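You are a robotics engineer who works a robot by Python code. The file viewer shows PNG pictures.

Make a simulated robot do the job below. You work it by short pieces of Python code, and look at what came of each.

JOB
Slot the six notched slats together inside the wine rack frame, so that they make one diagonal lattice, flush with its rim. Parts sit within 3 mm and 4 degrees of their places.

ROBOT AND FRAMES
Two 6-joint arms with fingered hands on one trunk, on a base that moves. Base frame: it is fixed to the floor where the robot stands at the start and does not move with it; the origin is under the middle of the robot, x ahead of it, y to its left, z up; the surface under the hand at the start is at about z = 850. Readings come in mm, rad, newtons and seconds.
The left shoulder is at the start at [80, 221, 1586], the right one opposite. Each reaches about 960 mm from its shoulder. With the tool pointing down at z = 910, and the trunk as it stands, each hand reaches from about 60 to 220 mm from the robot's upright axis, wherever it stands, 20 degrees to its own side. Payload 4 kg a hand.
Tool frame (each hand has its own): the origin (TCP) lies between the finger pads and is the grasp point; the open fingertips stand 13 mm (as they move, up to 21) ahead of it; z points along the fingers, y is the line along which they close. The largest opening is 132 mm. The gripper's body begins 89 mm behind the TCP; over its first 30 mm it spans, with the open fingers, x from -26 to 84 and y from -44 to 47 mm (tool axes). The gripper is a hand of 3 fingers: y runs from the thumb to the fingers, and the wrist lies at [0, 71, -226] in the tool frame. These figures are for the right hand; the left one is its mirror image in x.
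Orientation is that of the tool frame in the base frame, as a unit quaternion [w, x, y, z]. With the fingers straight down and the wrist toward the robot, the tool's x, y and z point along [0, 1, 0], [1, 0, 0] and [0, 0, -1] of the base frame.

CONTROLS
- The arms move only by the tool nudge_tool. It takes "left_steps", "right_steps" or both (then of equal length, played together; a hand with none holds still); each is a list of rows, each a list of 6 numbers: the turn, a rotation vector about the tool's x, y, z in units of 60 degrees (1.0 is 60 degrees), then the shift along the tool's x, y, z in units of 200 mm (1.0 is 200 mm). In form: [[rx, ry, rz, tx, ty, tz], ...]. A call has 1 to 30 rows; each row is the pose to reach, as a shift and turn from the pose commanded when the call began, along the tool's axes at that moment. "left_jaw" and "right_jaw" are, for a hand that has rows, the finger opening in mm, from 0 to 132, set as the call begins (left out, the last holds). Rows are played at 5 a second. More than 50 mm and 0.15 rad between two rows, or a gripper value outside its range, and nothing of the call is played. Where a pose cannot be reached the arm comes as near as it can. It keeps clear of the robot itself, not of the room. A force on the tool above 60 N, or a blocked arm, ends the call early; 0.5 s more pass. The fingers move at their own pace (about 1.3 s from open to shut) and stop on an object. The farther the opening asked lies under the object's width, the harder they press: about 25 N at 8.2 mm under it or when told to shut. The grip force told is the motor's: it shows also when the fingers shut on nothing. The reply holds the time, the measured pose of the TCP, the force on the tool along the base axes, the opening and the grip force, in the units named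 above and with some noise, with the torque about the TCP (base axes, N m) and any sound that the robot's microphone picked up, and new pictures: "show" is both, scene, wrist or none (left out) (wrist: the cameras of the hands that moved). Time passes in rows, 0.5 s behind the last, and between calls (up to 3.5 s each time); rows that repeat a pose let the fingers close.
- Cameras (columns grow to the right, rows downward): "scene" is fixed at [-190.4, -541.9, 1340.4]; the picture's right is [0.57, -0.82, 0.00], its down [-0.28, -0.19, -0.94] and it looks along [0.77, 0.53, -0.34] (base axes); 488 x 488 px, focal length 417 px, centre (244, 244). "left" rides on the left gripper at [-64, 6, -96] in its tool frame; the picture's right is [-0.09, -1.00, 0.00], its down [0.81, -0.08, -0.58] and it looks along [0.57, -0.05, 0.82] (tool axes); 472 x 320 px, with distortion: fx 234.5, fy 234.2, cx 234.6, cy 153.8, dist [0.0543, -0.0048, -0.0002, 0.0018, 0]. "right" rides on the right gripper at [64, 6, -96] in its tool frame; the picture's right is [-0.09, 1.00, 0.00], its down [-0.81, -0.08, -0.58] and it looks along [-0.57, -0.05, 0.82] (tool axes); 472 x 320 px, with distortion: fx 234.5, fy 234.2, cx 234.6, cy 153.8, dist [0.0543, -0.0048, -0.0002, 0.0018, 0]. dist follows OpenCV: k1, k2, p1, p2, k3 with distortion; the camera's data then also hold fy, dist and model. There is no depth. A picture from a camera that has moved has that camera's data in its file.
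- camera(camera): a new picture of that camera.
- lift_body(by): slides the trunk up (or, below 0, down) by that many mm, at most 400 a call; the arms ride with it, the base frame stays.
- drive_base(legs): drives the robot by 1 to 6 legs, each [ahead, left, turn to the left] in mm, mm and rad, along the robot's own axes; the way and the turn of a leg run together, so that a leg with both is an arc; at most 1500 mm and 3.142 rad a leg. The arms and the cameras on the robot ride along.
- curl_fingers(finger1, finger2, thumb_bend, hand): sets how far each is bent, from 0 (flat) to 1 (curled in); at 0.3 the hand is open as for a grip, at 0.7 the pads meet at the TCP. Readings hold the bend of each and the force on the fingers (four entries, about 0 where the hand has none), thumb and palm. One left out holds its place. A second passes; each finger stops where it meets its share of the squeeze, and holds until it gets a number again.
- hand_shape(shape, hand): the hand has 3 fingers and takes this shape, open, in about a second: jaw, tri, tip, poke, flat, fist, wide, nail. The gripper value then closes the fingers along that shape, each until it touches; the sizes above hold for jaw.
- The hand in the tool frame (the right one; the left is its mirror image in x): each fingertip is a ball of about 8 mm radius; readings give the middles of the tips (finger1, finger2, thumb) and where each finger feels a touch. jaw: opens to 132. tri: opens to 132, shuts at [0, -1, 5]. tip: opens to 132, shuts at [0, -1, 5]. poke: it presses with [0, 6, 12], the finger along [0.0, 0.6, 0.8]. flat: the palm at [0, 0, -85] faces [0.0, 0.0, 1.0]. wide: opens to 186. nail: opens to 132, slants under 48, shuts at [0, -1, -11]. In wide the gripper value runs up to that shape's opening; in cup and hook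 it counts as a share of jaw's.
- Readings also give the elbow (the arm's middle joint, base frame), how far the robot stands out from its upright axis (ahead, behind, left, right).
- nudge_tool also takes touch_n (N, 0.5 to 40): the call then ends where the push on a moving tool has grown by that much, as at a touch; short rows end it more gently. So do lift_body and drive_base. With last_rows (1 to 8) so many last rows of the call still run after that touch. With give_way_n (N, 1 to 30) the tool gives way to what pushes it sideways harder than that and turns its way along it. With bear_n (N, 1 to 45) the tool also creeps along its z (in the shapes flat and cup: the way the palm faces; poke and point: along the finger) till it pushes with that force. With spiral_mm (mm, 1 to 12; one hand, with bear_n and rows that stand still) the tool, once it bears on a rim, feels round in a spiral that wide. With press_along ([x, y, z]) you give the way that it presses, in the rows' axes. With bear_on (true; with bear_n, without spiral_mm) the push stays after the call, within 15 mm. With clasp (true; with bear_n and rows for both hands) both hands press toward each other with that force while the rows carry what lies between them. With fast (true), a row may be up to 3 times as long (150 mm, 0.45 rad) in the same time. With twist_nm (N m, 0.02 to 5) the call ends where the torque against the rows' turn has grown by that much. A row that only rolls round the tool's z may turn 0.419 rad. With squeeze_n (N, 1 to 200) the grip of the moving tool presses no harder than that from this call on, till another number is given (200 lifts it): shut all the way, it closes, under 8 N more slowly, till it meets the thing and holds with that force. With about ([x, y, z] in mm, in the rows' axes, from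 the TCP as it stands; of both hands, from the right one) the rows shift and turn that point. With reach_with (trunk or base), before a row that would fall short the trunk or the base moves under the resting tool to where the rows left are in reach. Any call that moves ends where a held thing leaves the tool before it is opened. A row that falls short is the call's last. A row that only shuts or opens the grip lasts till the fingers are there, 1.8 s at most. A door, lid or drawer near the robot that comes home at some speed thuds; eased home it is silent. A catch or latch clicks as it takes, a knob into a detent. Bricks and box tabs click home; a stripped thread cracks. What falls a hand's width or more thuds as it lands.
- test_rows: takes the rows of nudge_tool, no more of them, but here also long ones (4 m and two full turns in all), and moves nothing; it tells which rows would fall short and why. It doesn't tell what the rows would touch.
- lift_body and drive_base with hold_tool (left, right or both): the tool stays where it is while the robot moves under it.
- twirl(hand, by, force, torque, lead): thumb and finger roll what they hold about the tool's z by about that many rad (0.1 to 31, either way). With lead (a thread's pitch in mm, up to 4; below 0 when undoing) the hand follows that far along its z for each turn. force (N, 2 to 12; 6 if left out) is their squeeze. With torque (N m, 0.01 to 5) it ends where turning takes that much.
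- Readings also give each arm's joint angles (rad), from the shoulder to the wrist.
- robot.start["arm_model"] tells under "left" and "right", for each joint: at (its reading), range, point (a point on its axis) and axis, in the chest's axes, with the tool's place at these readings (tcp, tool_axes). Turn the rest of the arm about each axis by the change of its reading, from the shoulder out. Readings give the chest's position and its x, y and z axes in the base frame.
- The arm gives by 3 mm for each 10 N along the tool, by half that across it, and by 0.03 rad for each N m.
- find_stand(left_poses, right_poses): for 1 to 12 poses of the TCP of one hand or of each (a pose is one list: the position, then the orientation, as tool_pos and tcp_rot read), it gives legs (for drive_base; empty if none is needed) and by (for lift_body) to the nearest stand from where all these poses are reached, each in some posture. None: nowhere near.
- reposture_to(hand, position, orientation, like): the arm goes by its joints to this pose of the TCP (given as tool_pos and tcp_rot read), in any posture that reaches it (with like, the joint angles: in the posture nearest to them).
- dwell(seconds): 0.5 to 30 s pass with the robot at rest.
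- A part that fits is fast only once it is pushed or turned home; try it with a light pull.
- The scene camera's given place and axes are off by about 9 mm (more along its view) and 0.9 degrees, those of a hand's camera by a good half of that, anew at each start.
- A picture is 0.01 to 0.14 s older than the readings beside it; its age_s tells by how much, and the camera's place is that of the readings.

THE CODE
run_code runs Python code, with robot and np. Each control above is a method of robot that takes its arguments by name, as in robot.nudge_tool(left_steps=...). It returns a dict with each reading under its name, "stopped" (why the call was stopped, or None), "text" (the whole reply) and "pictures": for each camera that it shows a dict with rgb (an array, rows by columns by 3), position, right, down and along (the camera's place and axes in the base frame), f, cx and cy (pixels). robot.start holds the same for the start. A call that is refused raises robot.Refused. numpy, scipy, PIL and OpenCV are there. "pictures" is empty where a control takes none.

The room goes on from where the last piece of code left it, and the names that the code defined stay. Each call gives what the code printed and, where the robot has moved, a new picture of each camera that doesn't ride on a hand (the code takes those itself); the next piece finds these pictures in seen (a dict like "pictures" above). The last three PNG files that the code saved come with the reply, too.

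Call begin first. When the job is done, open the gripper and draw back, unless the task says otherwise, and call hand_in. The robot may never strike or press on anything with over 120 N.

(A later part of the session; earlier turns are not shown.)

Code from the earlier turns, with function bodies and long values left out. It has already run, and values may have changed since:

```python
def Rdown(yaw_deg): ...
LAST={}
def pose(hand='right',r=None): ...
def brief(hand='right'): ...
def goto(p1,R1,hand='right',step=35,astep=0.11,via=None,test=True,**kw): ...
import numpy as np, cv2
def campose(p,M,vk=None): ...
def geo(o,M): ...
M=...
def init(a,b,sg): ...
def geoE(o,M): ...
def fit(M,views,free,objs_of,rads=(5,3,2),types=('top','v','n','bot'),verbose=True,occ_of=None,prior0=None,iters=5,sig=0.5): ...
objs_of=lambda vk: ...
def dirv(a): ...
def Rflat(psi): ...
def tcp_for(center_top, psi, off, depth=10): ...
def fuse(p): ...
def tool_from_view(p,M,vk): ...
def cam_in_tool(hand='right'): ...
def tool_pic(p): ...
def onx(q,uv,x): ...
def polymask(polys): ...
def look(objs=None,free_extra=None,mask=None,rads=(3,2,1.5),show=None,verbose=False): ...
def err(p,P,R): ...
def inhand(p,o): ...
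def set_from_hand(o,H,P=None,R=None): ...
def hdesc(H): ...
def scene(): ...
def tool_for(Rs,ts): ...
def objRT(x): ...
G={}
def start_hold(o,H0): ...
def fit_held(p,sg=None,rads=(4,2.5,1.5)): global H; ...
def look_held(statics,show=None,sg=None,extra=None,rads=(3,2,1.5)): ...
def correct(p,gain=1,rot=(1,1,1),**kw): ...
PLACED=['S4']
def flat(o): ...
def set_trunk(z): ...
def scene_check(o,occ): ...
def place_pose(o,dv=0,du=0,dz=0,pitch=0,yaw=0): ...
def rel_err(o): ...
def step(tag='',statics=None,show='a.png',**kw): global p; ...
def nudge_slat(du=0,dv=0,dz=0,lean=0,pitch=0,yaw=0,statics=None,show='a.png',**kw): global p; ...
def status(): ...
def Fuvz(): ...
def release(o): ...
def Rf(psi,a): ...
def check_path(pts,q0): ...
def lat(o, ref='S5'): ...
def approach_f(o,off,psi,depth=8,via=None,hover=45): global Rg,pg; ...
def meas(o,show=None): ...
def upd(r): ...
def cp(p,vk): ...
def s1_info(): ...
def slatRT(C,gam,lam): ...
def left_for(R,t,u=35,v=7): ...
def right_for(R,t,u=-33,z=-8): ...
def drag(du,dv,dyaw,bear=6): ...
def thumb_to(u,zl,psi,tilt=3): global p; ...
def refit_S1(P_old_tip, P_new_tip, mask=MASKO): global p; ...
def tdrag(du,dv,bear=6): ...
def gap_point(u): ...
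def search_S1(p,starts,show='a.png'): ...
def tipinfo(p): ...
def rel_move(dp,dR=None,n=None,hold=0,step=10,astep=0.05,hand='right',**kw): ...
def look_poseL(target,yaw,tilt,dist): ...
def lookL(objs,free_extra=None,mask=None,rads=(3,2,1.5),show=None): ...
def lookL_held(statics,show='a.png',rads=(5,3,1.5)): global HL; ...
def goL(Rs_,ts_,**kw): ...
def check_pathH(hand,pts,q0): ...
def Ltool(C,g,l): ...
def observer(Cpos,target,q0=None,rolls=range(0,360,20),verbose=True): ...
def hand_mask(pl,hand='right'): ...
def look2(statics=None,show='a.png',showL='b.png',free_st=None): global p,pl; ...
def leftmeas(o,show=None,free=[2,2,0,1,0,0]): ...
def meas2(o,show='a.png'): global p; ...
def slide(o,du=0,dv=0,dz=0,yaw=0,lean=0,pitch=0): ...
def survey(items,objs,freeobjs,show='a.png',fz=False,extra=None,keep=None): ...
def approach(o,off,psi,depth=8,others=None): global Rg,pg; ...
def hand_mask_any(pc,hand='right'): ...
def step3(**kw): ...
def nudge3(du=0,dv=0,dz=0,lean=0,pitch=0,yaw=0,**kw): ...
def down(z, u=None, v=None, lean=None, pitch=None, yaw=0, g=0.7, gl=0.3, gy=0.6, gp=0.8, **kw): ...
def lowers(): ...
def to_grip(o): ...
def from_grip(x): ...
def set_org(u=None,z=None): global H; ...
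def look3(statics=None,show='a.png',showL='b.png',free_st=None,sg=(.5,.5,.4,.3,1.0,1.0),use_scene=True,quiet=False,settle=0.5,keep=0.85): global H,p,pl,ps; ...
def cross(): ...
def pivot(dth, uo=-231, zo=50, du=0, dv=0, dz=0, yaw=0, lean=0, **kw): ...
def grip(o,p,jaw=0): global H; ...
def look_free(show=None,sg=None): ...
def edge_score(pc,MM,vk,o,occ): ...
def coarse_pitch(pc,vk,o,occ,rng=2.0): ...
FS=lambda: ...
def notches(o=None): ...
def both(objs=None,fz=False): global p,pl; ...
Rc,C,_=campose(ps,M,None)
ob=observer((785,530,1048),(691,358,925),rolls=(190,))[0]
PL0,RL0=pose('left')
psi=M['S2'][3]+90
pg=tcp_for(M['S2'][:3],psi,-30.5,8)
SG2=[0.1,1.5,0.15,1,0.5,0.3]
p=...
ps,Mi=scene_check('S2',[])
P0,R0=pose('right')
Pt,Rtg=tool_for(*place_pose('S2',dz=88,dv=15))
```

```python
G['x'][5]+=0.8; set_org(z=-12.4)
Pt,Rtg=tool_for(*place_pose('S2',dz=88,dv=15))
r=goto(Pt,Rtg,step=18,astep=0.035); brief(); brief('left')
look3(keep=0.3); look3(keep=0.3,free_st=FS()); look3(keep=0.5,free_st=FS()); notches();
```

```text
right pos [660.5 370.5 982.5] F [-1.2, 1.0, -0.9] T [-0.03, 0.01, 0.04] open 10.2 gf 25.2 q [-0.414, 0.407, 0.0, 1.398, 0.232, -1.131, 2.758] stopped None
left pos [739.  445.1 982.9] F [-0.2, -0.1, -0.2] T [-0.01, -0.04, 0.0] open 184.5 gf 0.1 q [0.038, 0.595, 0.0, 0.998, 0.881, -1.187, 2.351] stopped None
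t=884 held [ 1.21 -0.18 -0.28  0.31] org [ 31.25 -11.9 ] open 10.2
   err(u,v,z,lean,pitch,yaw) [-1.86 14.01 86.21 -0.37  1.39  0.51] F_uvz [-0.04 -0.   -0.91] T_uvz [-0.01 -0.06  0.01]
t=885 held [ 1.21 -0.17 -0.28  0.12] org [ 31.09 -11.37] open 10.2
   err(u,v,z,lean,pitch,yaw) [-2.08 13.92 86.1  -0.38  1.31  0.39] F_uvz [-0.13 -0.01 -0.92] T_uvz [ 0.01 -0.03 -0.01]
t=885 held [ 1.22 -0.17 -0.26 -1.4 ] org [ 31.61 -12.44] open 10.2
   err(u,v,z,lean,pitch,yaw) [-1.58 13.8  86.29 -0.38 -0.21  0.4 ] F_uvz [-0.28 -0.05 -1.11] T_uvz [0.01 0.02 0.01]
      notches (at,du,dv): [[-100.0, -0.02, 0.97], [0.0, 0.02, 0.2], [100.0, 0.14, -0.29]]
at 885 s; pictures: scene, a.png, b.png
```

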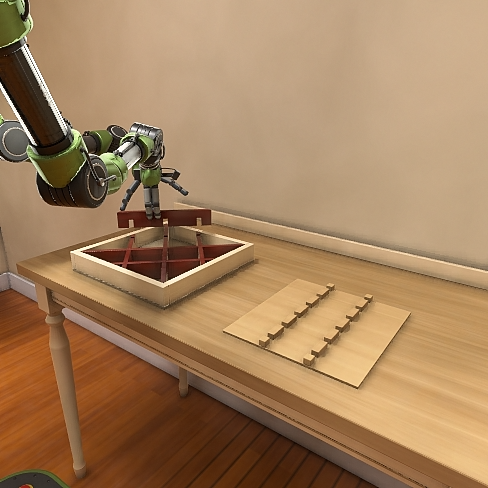

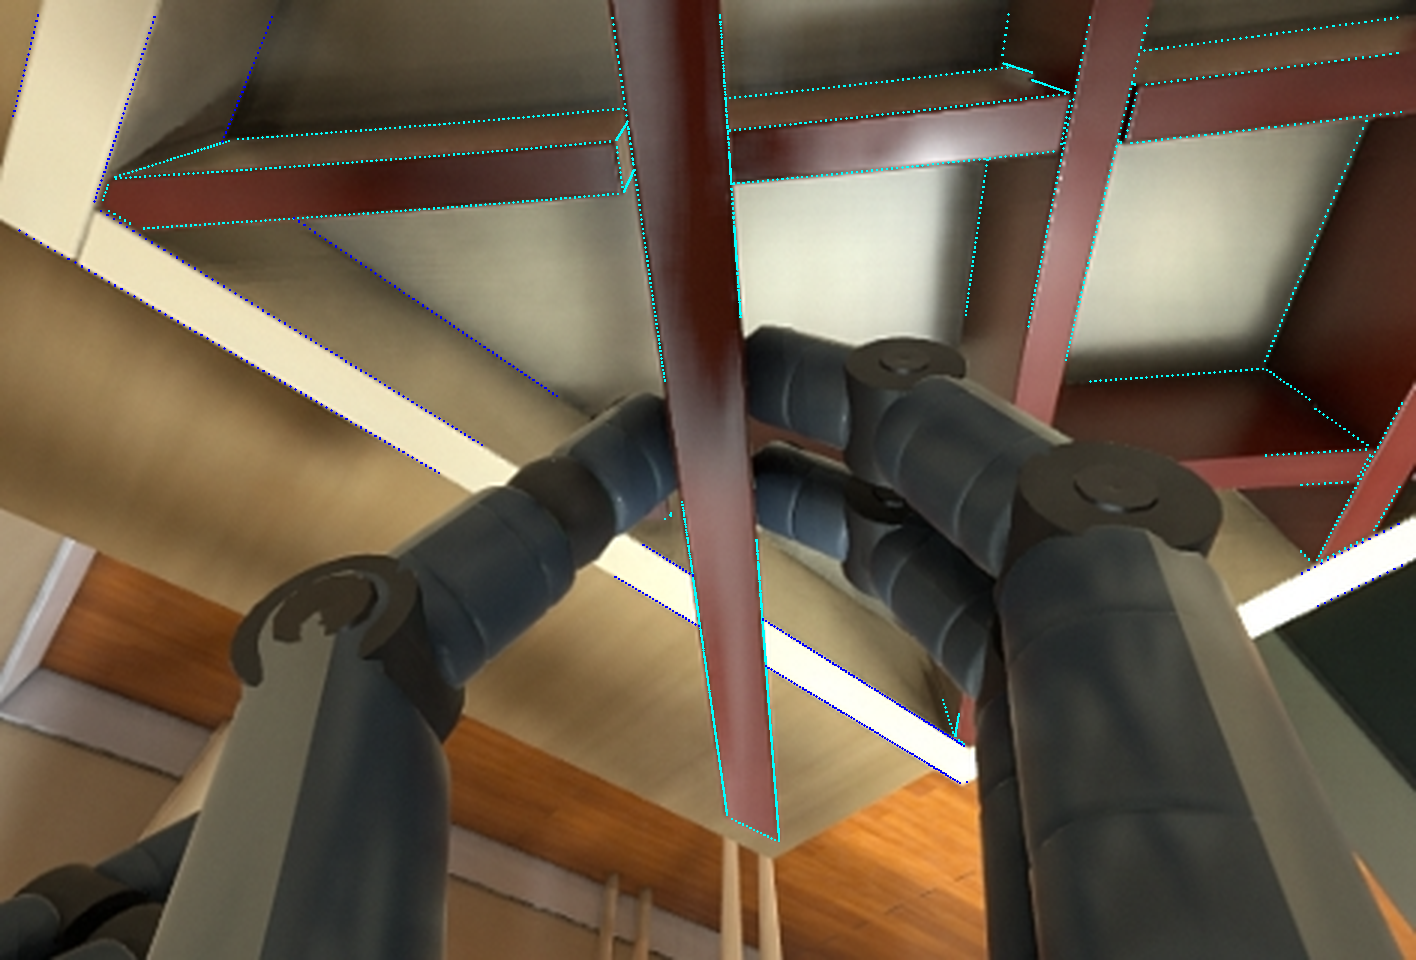

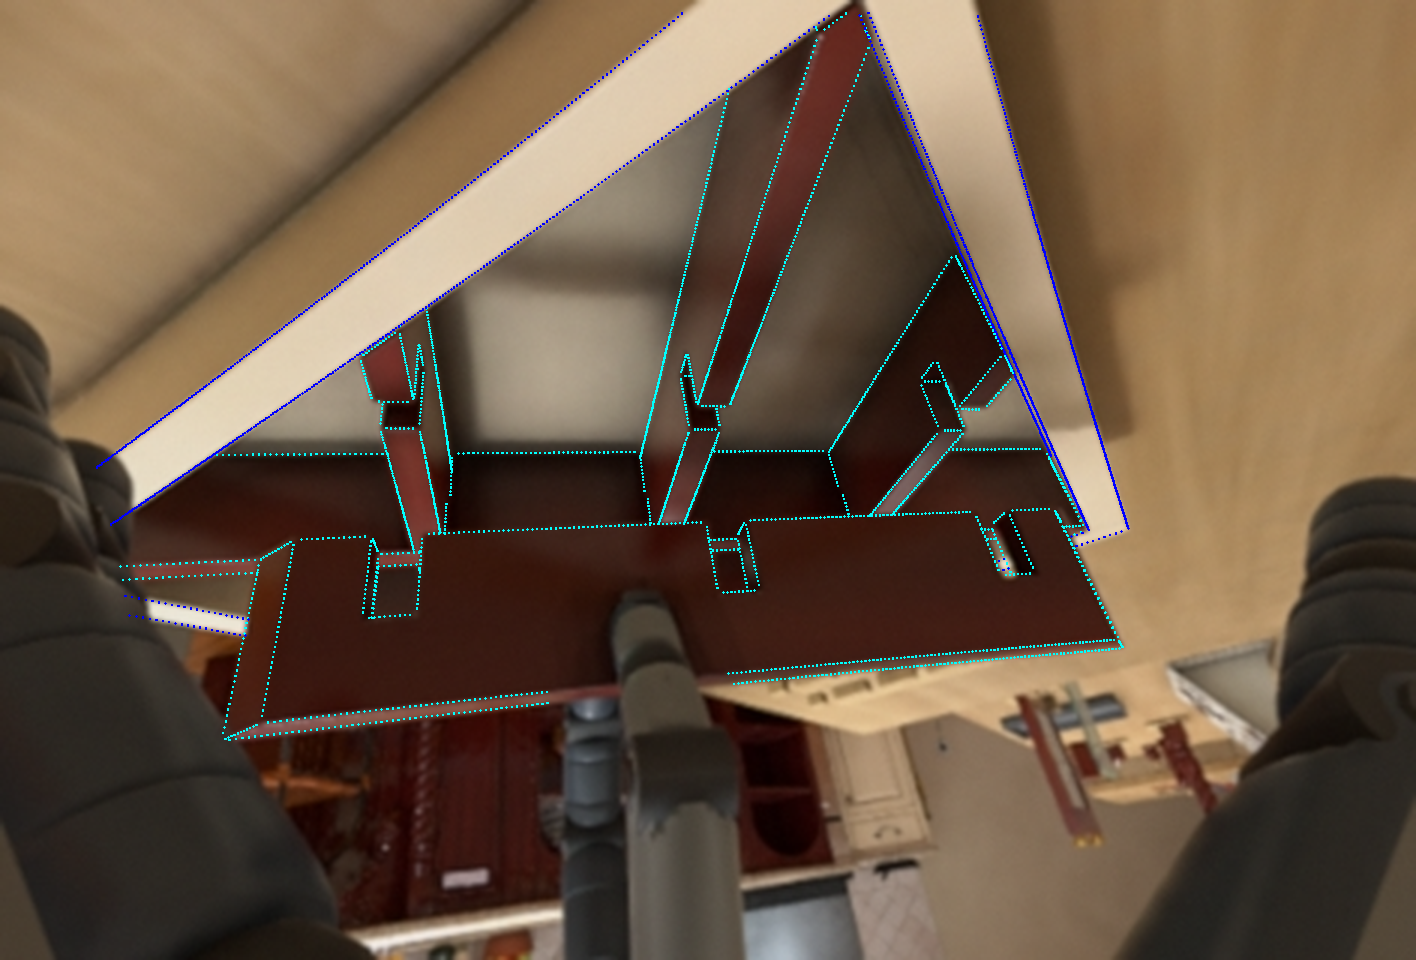

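```python
coarse_pitch.__defaults__=(0.75,)
look3(keep=0.3,free_st=FS()); notches()
for z in (74,62,57):
    N=notches(); st=down(z,(N[:,1].max()+N[:,1].min())/2,1.5,lean=0,pitch=None,yaw=-0.2,g=0.95 if z>70 else 0.7,gl=0.3,gy=0.8,free_st=FS(),n=5)
    if st: break
cross(); notches();
```

```text
t=886 held [ 1.2  -0.18 -0.25 -1.41] org [ 31.82 -12.59] open 10.2
   err(u,v,z,lean,pitch,yaw) [-1.78 13.57 86.38 -0.36 -0.22  0.44] F_uvz [ 0.19 -0.14 -0.55] T_uvz [-0.02 -0.04  0.02]
      notches (at,du,dv): [[-100.0, 0.04, 0.98], [0.0, 0.04, 0.1], [100.0, 0.1, -0.36]]
      notches (at,du,dv): [[-100.0, 0.04, 0.98], [0.0, 0.04, 0.1], [100.0, 0.1, -0.36]]
t=888 held [ 1.21 -0.2  -0.21 -1.34] org [ 31.69 -12.71] open 10.2
   err(u,v,z,lean,pitch,yaw) [ 0.35  1.42 74.41 -0.3  -0.22 -0.05] F_uvz [-0.15  0.1  -1.04] T_uvz [0.01 0.01 0.01]
      notches (at,du,dv): [[-100.0, -0.03, 1.0], [0.0, 0.07, 0.14], [100.0, 0.03, -0.44]]
t=890 held [ 0.22 -0.71  0.77 -0.59] org [ 31.73 -12.12] open 10.1
   err(u,v,z,lean,pitch,yaw) [-0.04 -0.04 61.55 -1.31  0.56  0.44] F_uvz [-0.25 -0.25 -0.8 ] T_uvz [ 0.02 -0.04 -0.02]
      notches (at,du,dv): [[-100.0, -0.02, 1.01], [0.0, 0.07, -0.24], [100.0, 0.04, -0.69]]
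t=891 held [ 0.21 -0.73  0.77 -0.58] org [ 31.6  -12.24] open 10.1
   err(u,v,z,lean,pitch,yaw) [-0.26  1.06 57.77 -0.74  0.38 -0.04] F_uvz [ 0.19  0.19 -0.52] T_uvz [ 0.02 -0.06  0.02]
      z at -end,-100,0,+100,+end: [58.7 58.4 57.8 57.1 56.9]
      notches (at,du,dv): [[-100.0, 0.01, 1.06], [0.0, 0.06, -0.29], [100.0, 0.1, -0.79]]
at 891 s; pictures: scene, a.png, b.png
```

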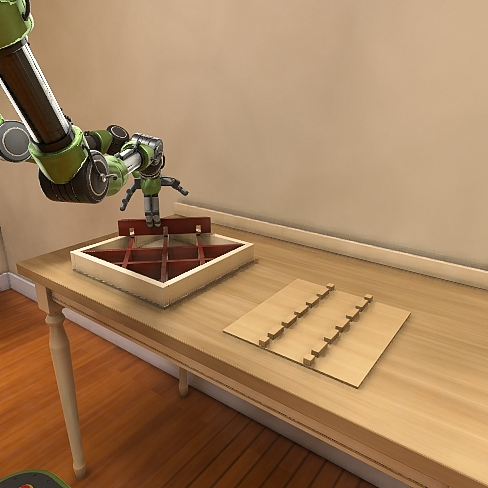

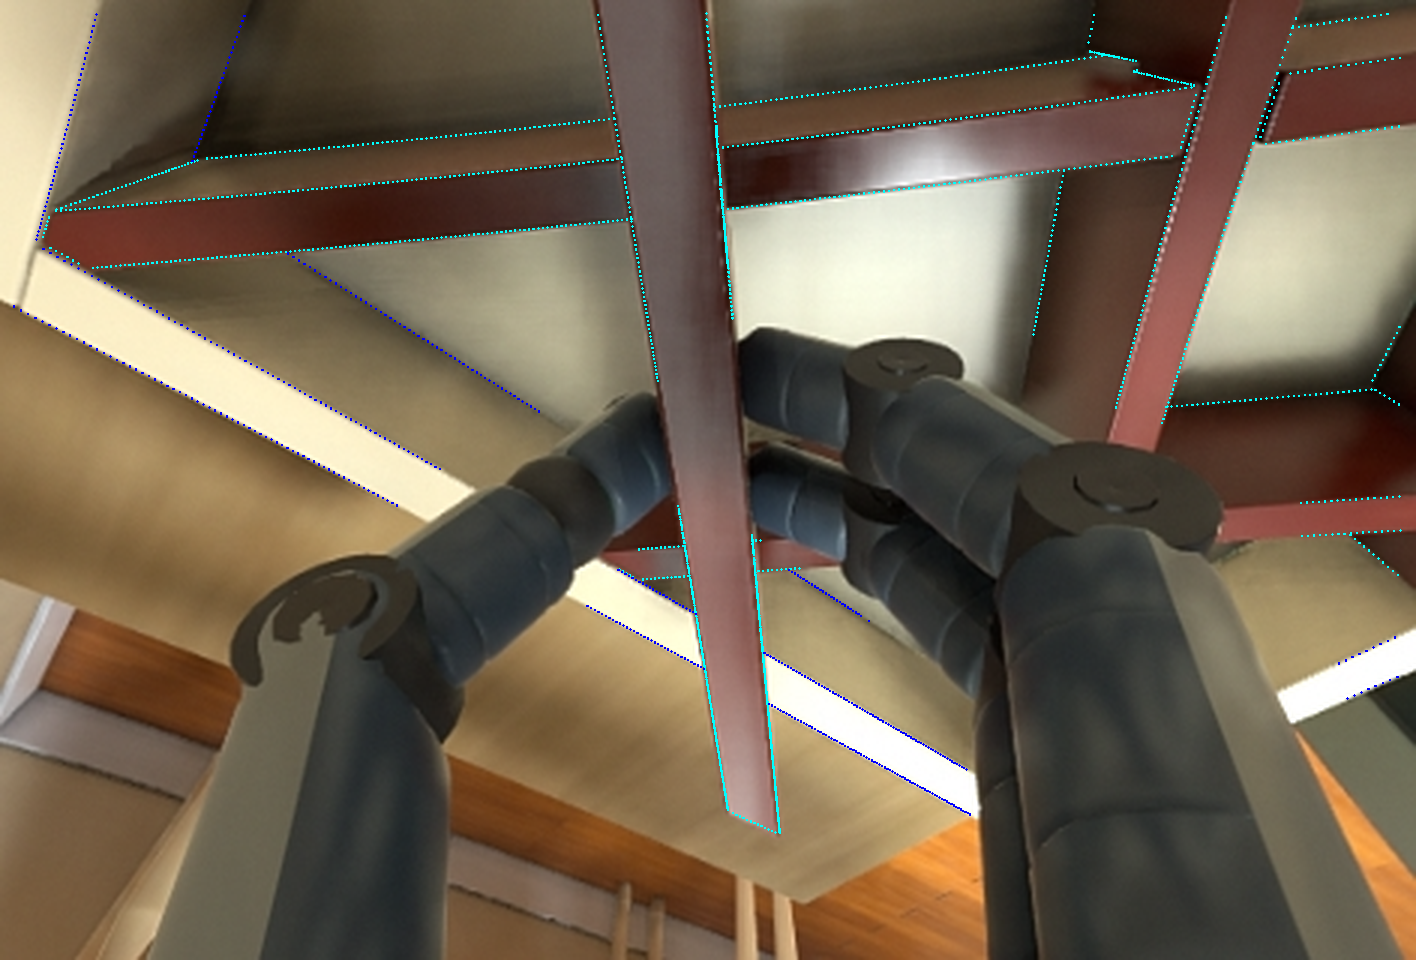

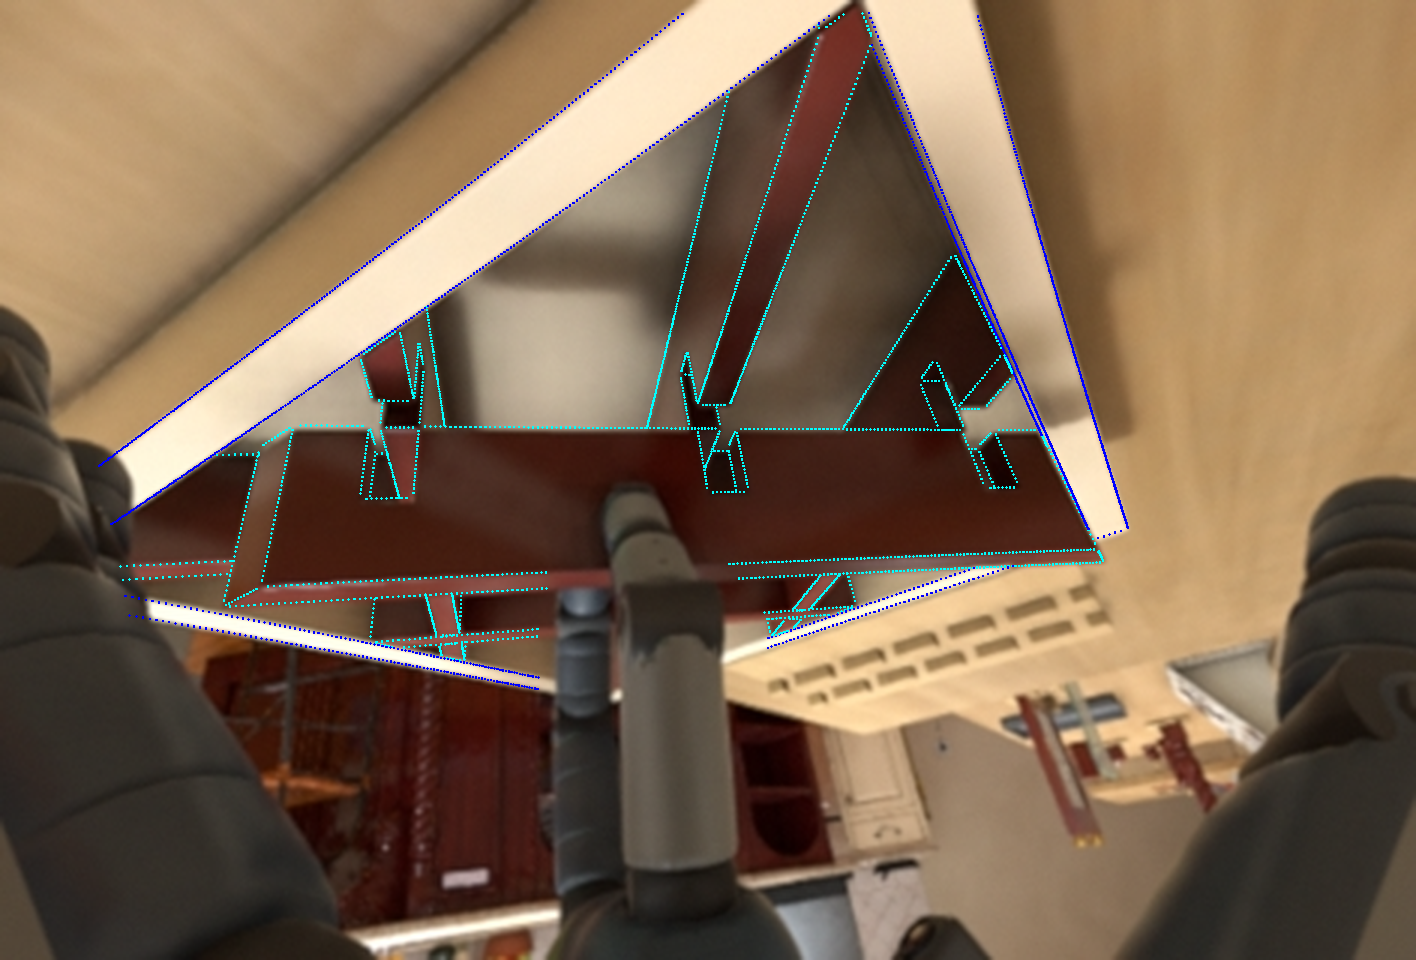

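```python
look3(keep=0.2,free_st=FS(),sg=(.5,.5,.8,.3,1.5,1.0)); look3(keep=0.3,free_st=FS(),sg=(.5,.5,.8,.3,1.5,1.0)); notches()
for z in (55,52.5):
    h0=G['x'][5]
    st=down(z,0.05,1.4,pitch=None,yaw=-0.3,g=0.55,gy=0.5,free_st=FS(),n=3); cross()
    if st or np.abs(Fuvz()[:2]).max()>1.3 or Fuvz()[2]>-0.1 or abs(G['x'][5]-h0)>0.5: print('check'); break
notches();
```

```text
t=892 held [ 0.19 -0.74  0.77 -0.52] org [ 31.58 -12.16] open 10.1
   err(u,v,z,lean,pitch,yaw) [-0.29  1.02 57.75 -0.73  0.44 -0.03] F_uvz [-0.16 -0.19 -0.57] T_uvz [-0.01 -0.01  0.01]
t=892 held [ 0.21 -0.73  0.77 -0.5 ] org [ 31.57 -12.09] open 10.1
   err(u,v,z,lean,pitch,yaw) [-0.31  1.04 57.71 -0.75  0.45 -0.04] F_uvz [-0.2  -0.27 -0.35] T_uvz [-0.01 -0.02 -0.01]
      notches (at,du,dv): [[-100.0, 0.01, 1.15], [0.0, 0.06, -0.32], [100.0, 0.1, -0.96]]
t=894 held [ 0.62 -0.28  0.42 -1.11] org [ 31.61 -12.25] open 10.0
   err(u,v,z,lean,pitch,yaw) [-0.11  2.89 53.78 -0.4  -0.13 -0.5 ] F_uvz [-0.13  0.29 -1.15] T_uvz [-0.02  0.02 -0.03]
      z at -end,-100,0,+100,+end: [53.5 53.6 53.8 54.  54.1]
check
      notches (at,du,dv): [[-100.0, -0.01, 1.16], [0.0, 0.07, -0.11], [100.0, 0.15, -1.01]]
at 894 s; pictures: scene, a.png, b.png
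```

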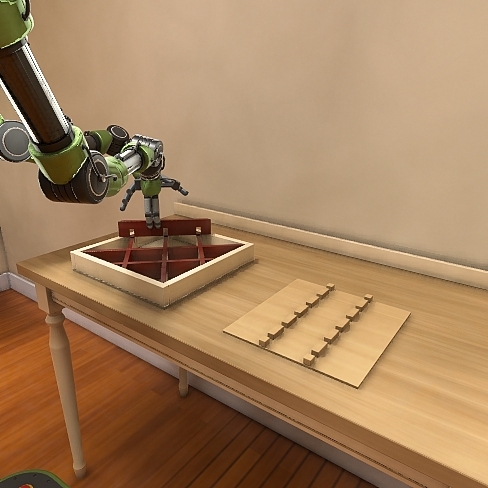

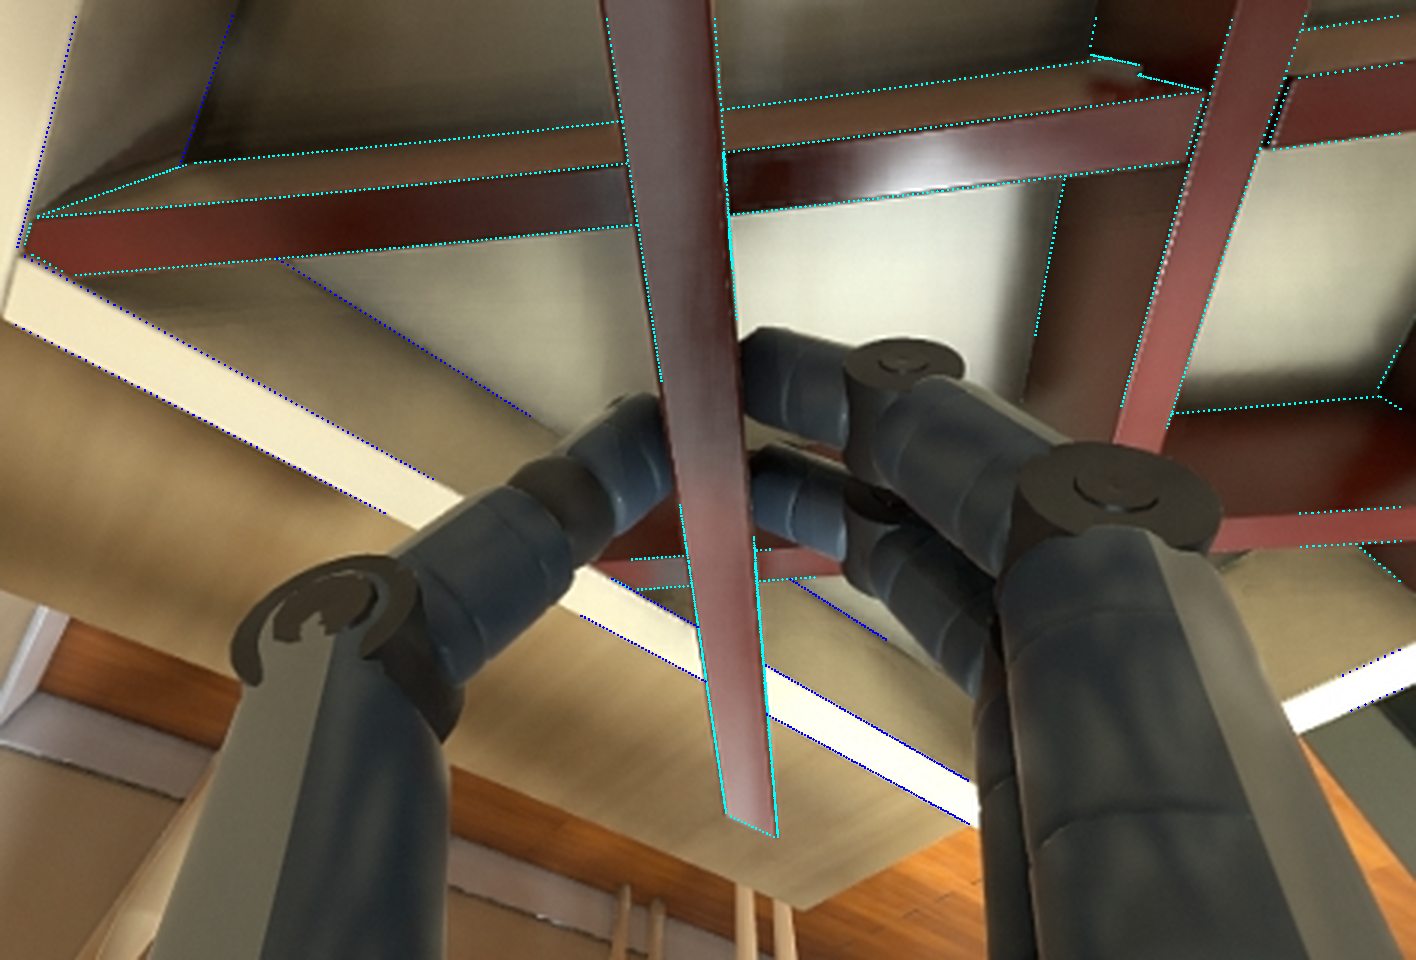

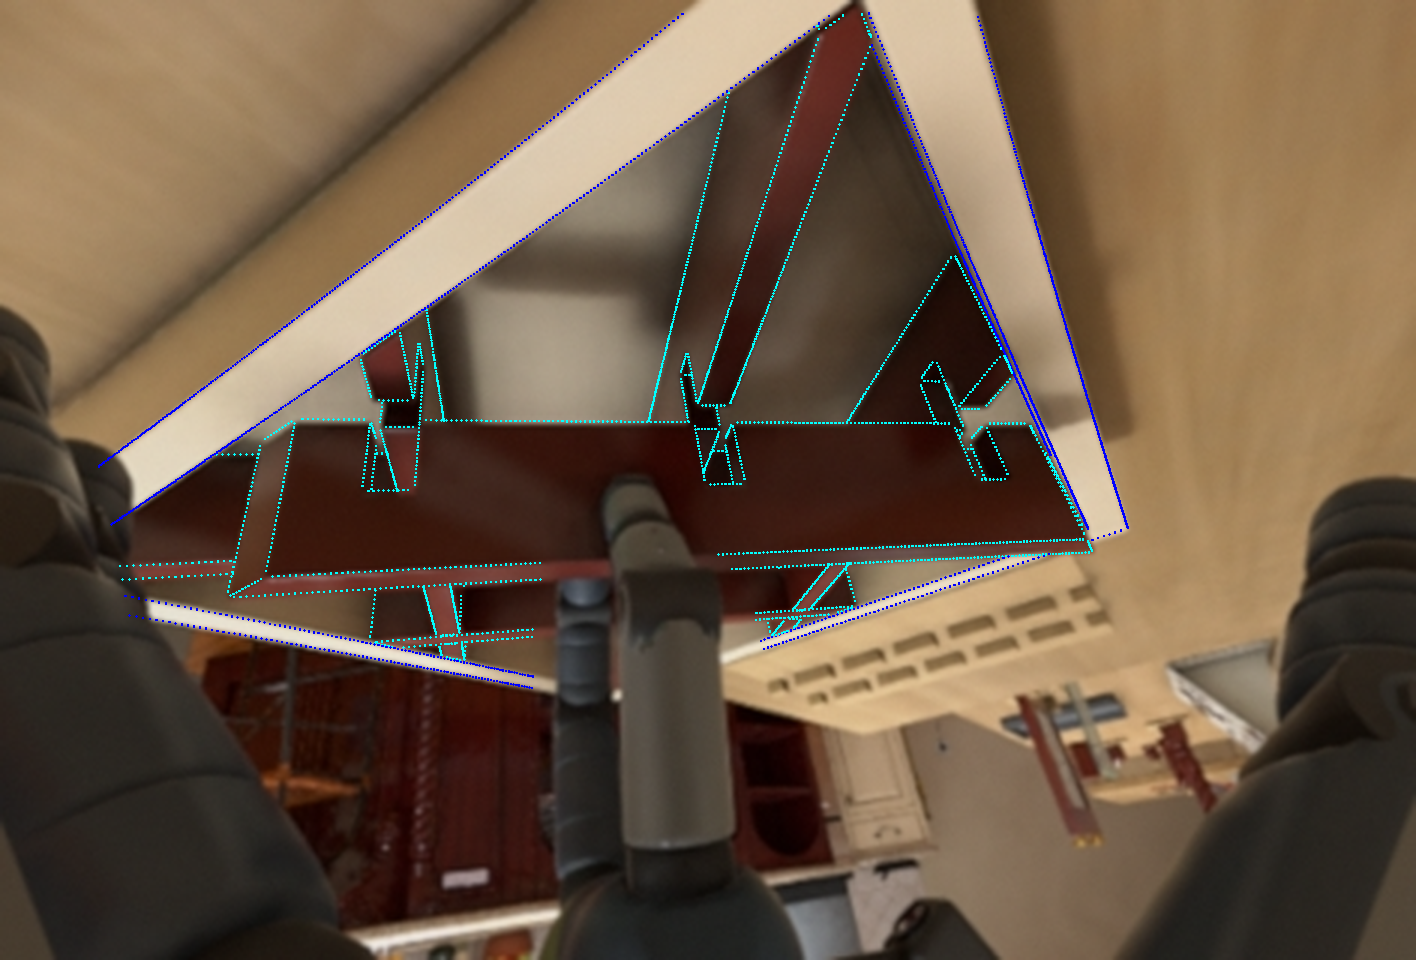

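```python
for z in (51,47.5,43):
    h0=G['x'][5]
    st=down(z,0.05,2.0,pitch=None,yaw=None,g=0.4,free_st=FS(),n=3); cross()
    if st or np.abs(Fuvz()[:2]).max()>1.3 or Fuvz()[2]>0.2 or abs(G['x'][5]-h0)>0.8: print('check'); break
notches();
```

```text
t=895 held [ 0.62 -0.28  0.45 -1.09] org [ 31.66 -12.27] open 10.0
   err(u,v,z,lean,pitch,yaw) [ 0.34  1.79 51.48 -0.41 -0.12 -0.47] F_uvz [ 0.38 -0.1  -1.3 ] T_uvz [ 0.03 -0.03  0.05]
      z at -end,-100,0,+100,+end: [51.2 51.3 51.5 51.7 51.8]
t=897 held [ 0.58 -0.3   0.44 -1.03] org [ 31.55 -12.03] open 10.0
   err(u,v,z,lean,pitch,yaw) [-0.07  1.94 46.94 -0.41 -0.07 -0.46] F_uvz [ 0.08  0.07 -0.48] T_uvz [-0.03 -0.04  0.01]
      z at -end,-100,0,+100,+end: [46.8 46.8 46.9 47.1 47.1]
t=899 held [ 0.57 -0.29  0.57 -0.97] org [ 31.76 -12.08] open 10.0
   err(u,v,z,lean,pitch,yaw) [ 0.26  1.75 43.23 -0.54 -0.06 -0.43] F_uvz [-0.12 -0.61 -1.01] T_uvz [-0.01 -0.03 -0.01]
      z at -end,-100,0,+100,+end: [43.1 43.1 43.2 43.3 43.4]
      notches (at,du,dv): [[-100.0, 0.19, 1.38], [0.0, 0.24, 0.15], [100.0, 0.24, -1.31]]
at 899 s; pictures: scene, a.png, b.png
```

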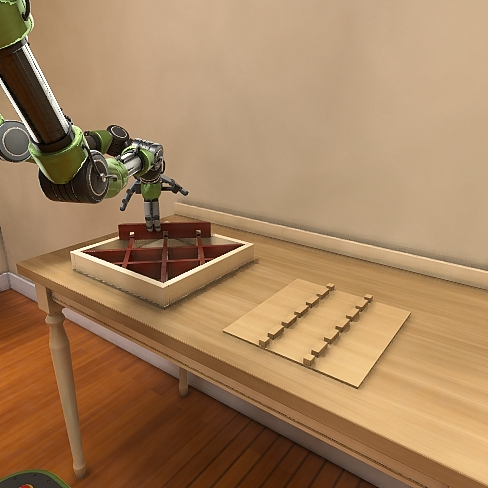

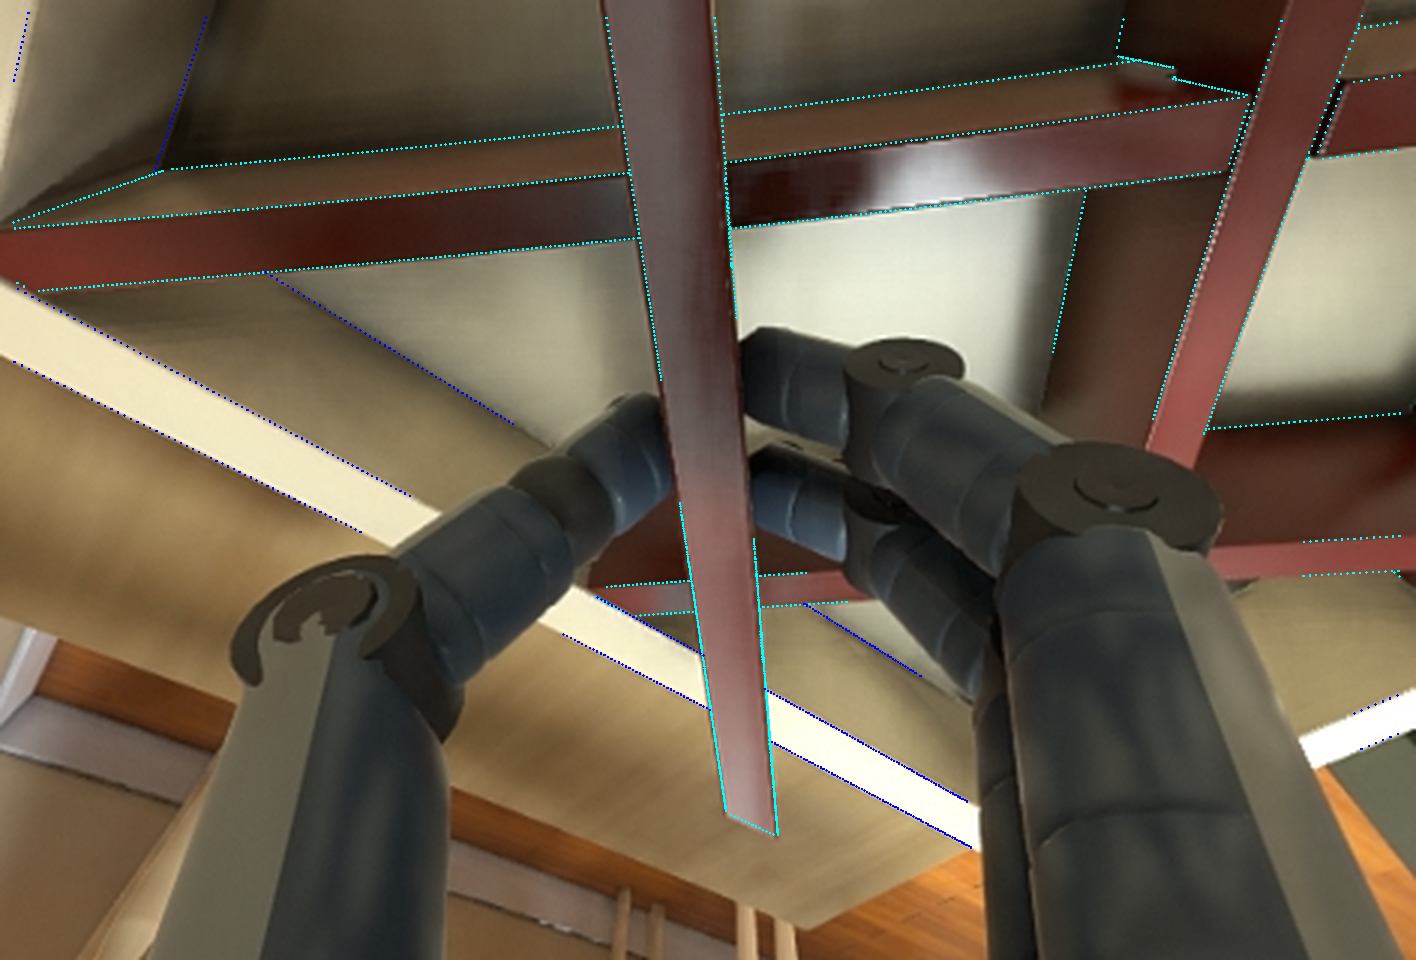

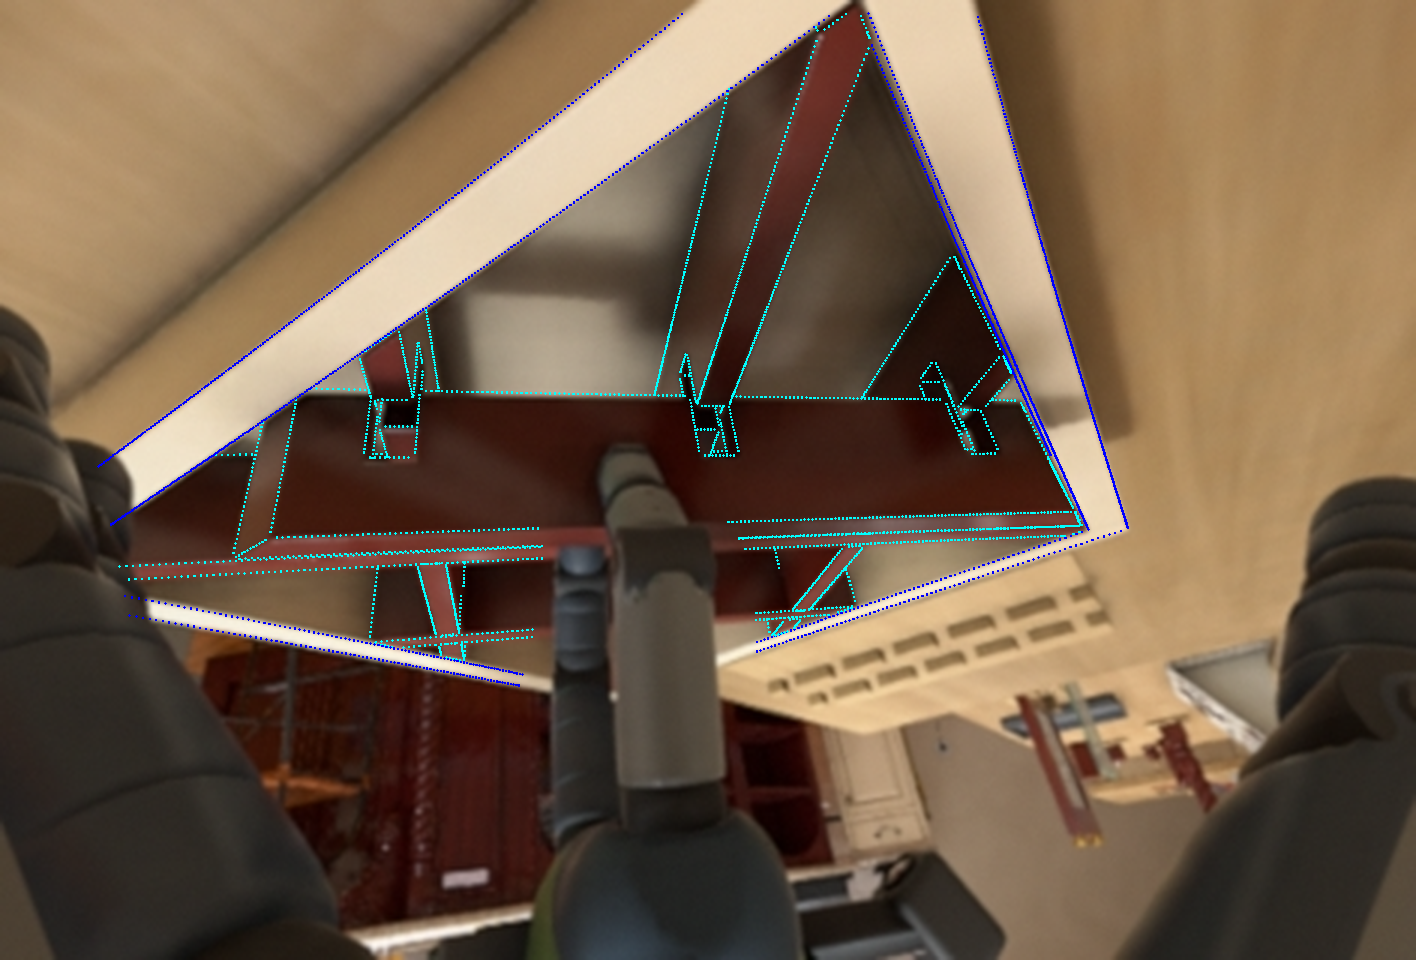

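```python
FS0=lambda: {o:[.1,.1,0,.03,0,0] for o in PLACED}
for z,v in ((38,1.7),(33,1.5),(29,1.0),(27.5,0.2)):
    h0=G['x'][5]; F=Fuvz()
    st=down(z,0.2+0.3*F[0],v,pitch=None,yaw=None,g=0.5,free_st=FS0(),n=4); cross()
    if st or np.abs(Fuvz()[:2]).max()>1.5 or Fuvz()[2]>0.2 or abs(G['x'][5]-h0)>0.8: print('check'); break
notches();
```

```text
t=901 held [ 0.63 -0.38  0.33 -1.13] org [ 31.7  -12.56] open 10.1
   err(u,v,z,lean,pitch,yaw) [ 0.12  2.47 38.24 -0.3  -0.21 -0.33] F_uvz [ 0.02 -0.07 -1.02] T_uvz [-0.03 -0.04 -0.02]
      z at -end,-100,0,+100,+end: [37.7 37.9 38.2 38.6 38.7]
t=902 held [ 0.81 -0.31  0.18 -1.15] org [ 31.77 -12.45] open 10.1
   err(u,v,z,lean,pitch,yaw) [ 0.51  1.93 33.46 -0.12 -0.2  -0.41] F_uvz [-0.02  0.01 -0.65] T_uvz [ 0.   -0.04 -0.01]
      z at -end,-100,0,+100,+end: [33.  33.1 33.5 33.8 33.9]
t=904 held [ 0.84 -0.26  0.11 -1.21] org [ 31.79 -12.48] open 10.1
   err(u,v,z,lean,pitch,yaw) [ 0.2   1.45 28.47 -0.12 -0.26 -0.48] F_uvz [ 0.05 -0.16 -0.81] T_uvz [-0.02 -0.02  0.02]
      z at -end,-100,0,+100,+end: [27.8 28.  28.5 28.9 29.1]
t=905 held [ 0.86 -0.22 -0.02 -1.19] org [ 31.79 -12.55] open 10.1
   err(u,v,z,lean,pitch,yaw) [ 0.05  1.19 27.33  0.07 -0.27 -0.48] F_uvz [ 0.21  0.24 -0.94] T_uvz [ 0.02 -0.02 -0.04]
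      z at -end,-100,0,+100,+end: [26.7 26.9 27.3 27.8 28. ]
      notches (at,du,dv): [[-100.0, 0.11, 1.37], [0.0, 0.28, 0.24], [100.0, 0.33, -1.35]]
at 905 s; pictures: scene, a.png, b.png
```

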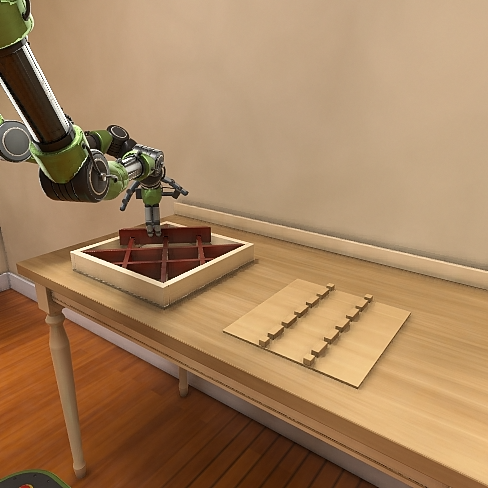

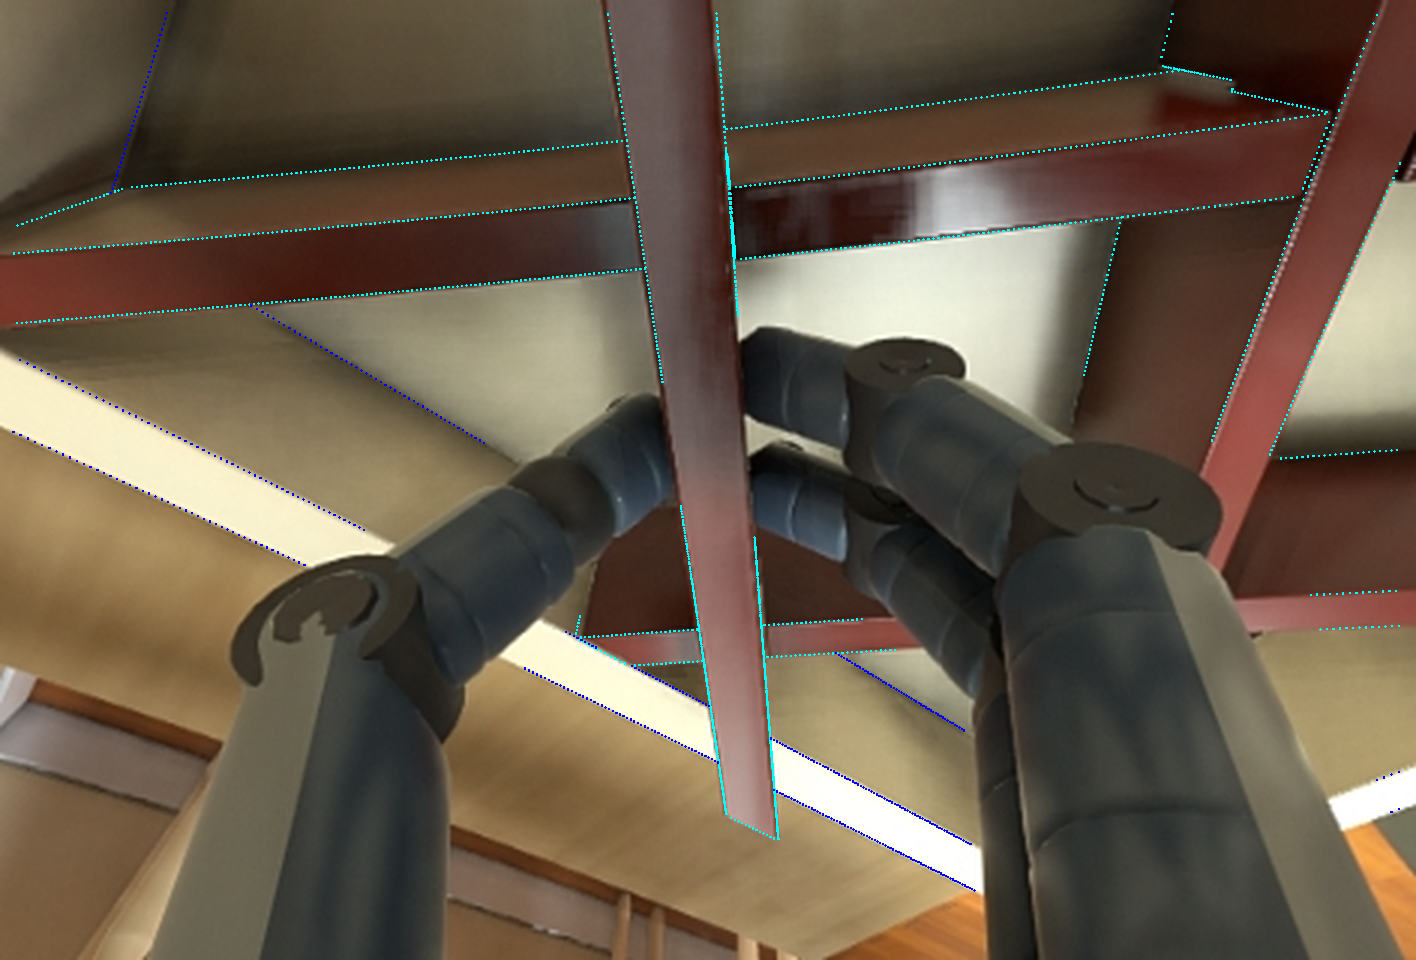

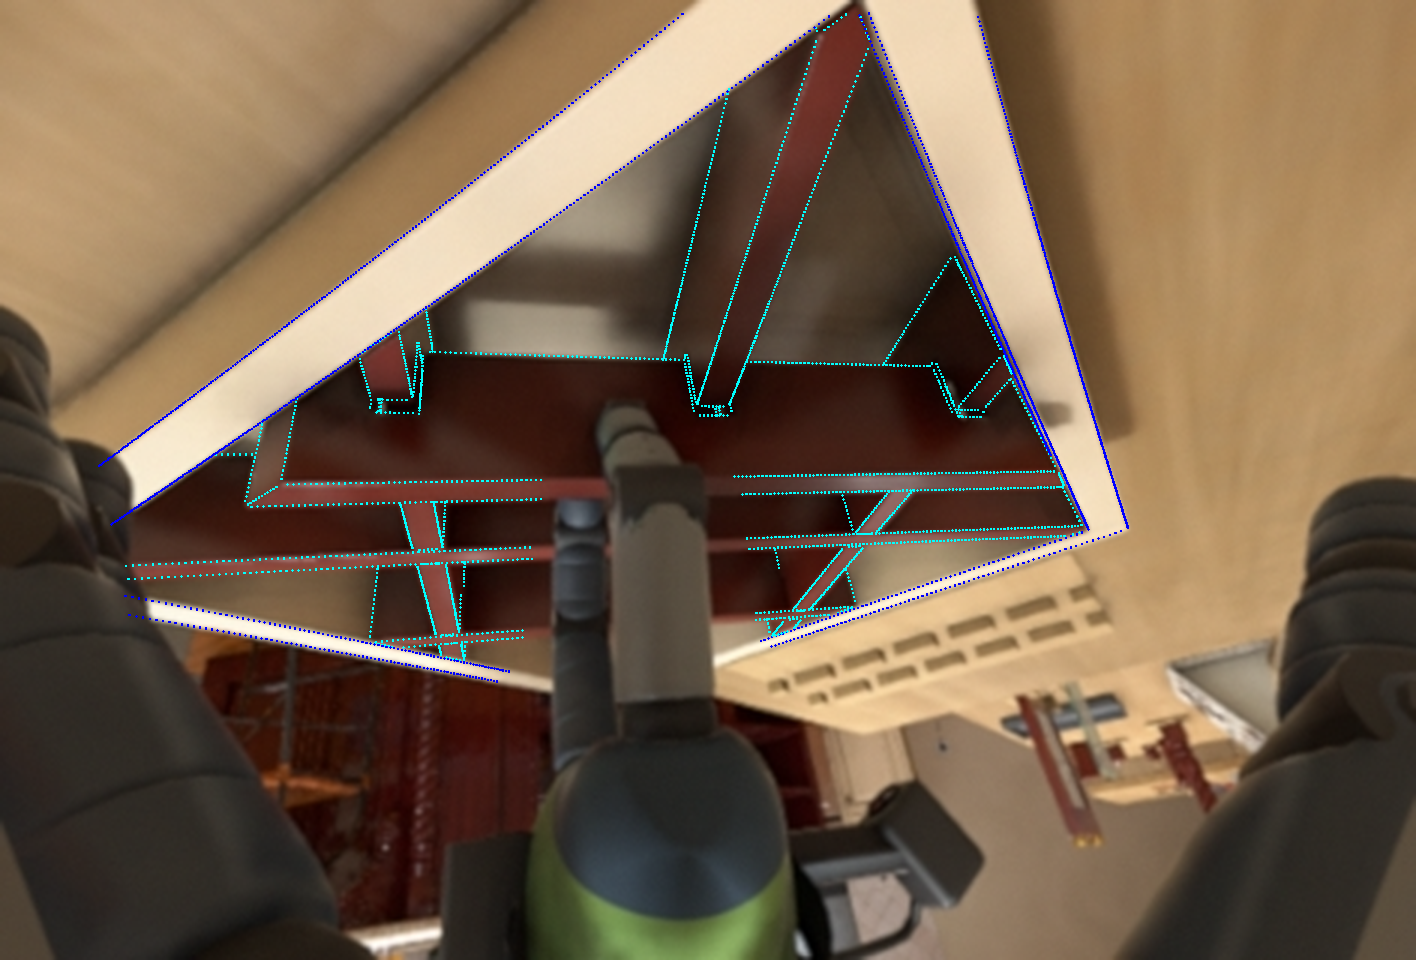

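```python
st=down(26.8,0.2,0.45,pitch=None,yaw=-0.15,g=0.7,gy=0.8,free_st=FS0(),n=3); cross()
```

```text
t=907 held [ 0.84 -0.23  0.04 -1.2 ] org [ 31.88 -12.57] open 10.1
   err(u,v,z,lean,pitch,yaw) [-0.21  0.84 27.11  0.01 -0.28 -0.49] F_uvz [ 0.21 -0.28 -0.88] T_uvz [ 0.01 -0.02  0.  ]
      z at -end,-100,0,+100,+end: [26.4 26.6 27.1 27.6 27.8]
at 907 s; pictures: scene, a.png, b.png
```

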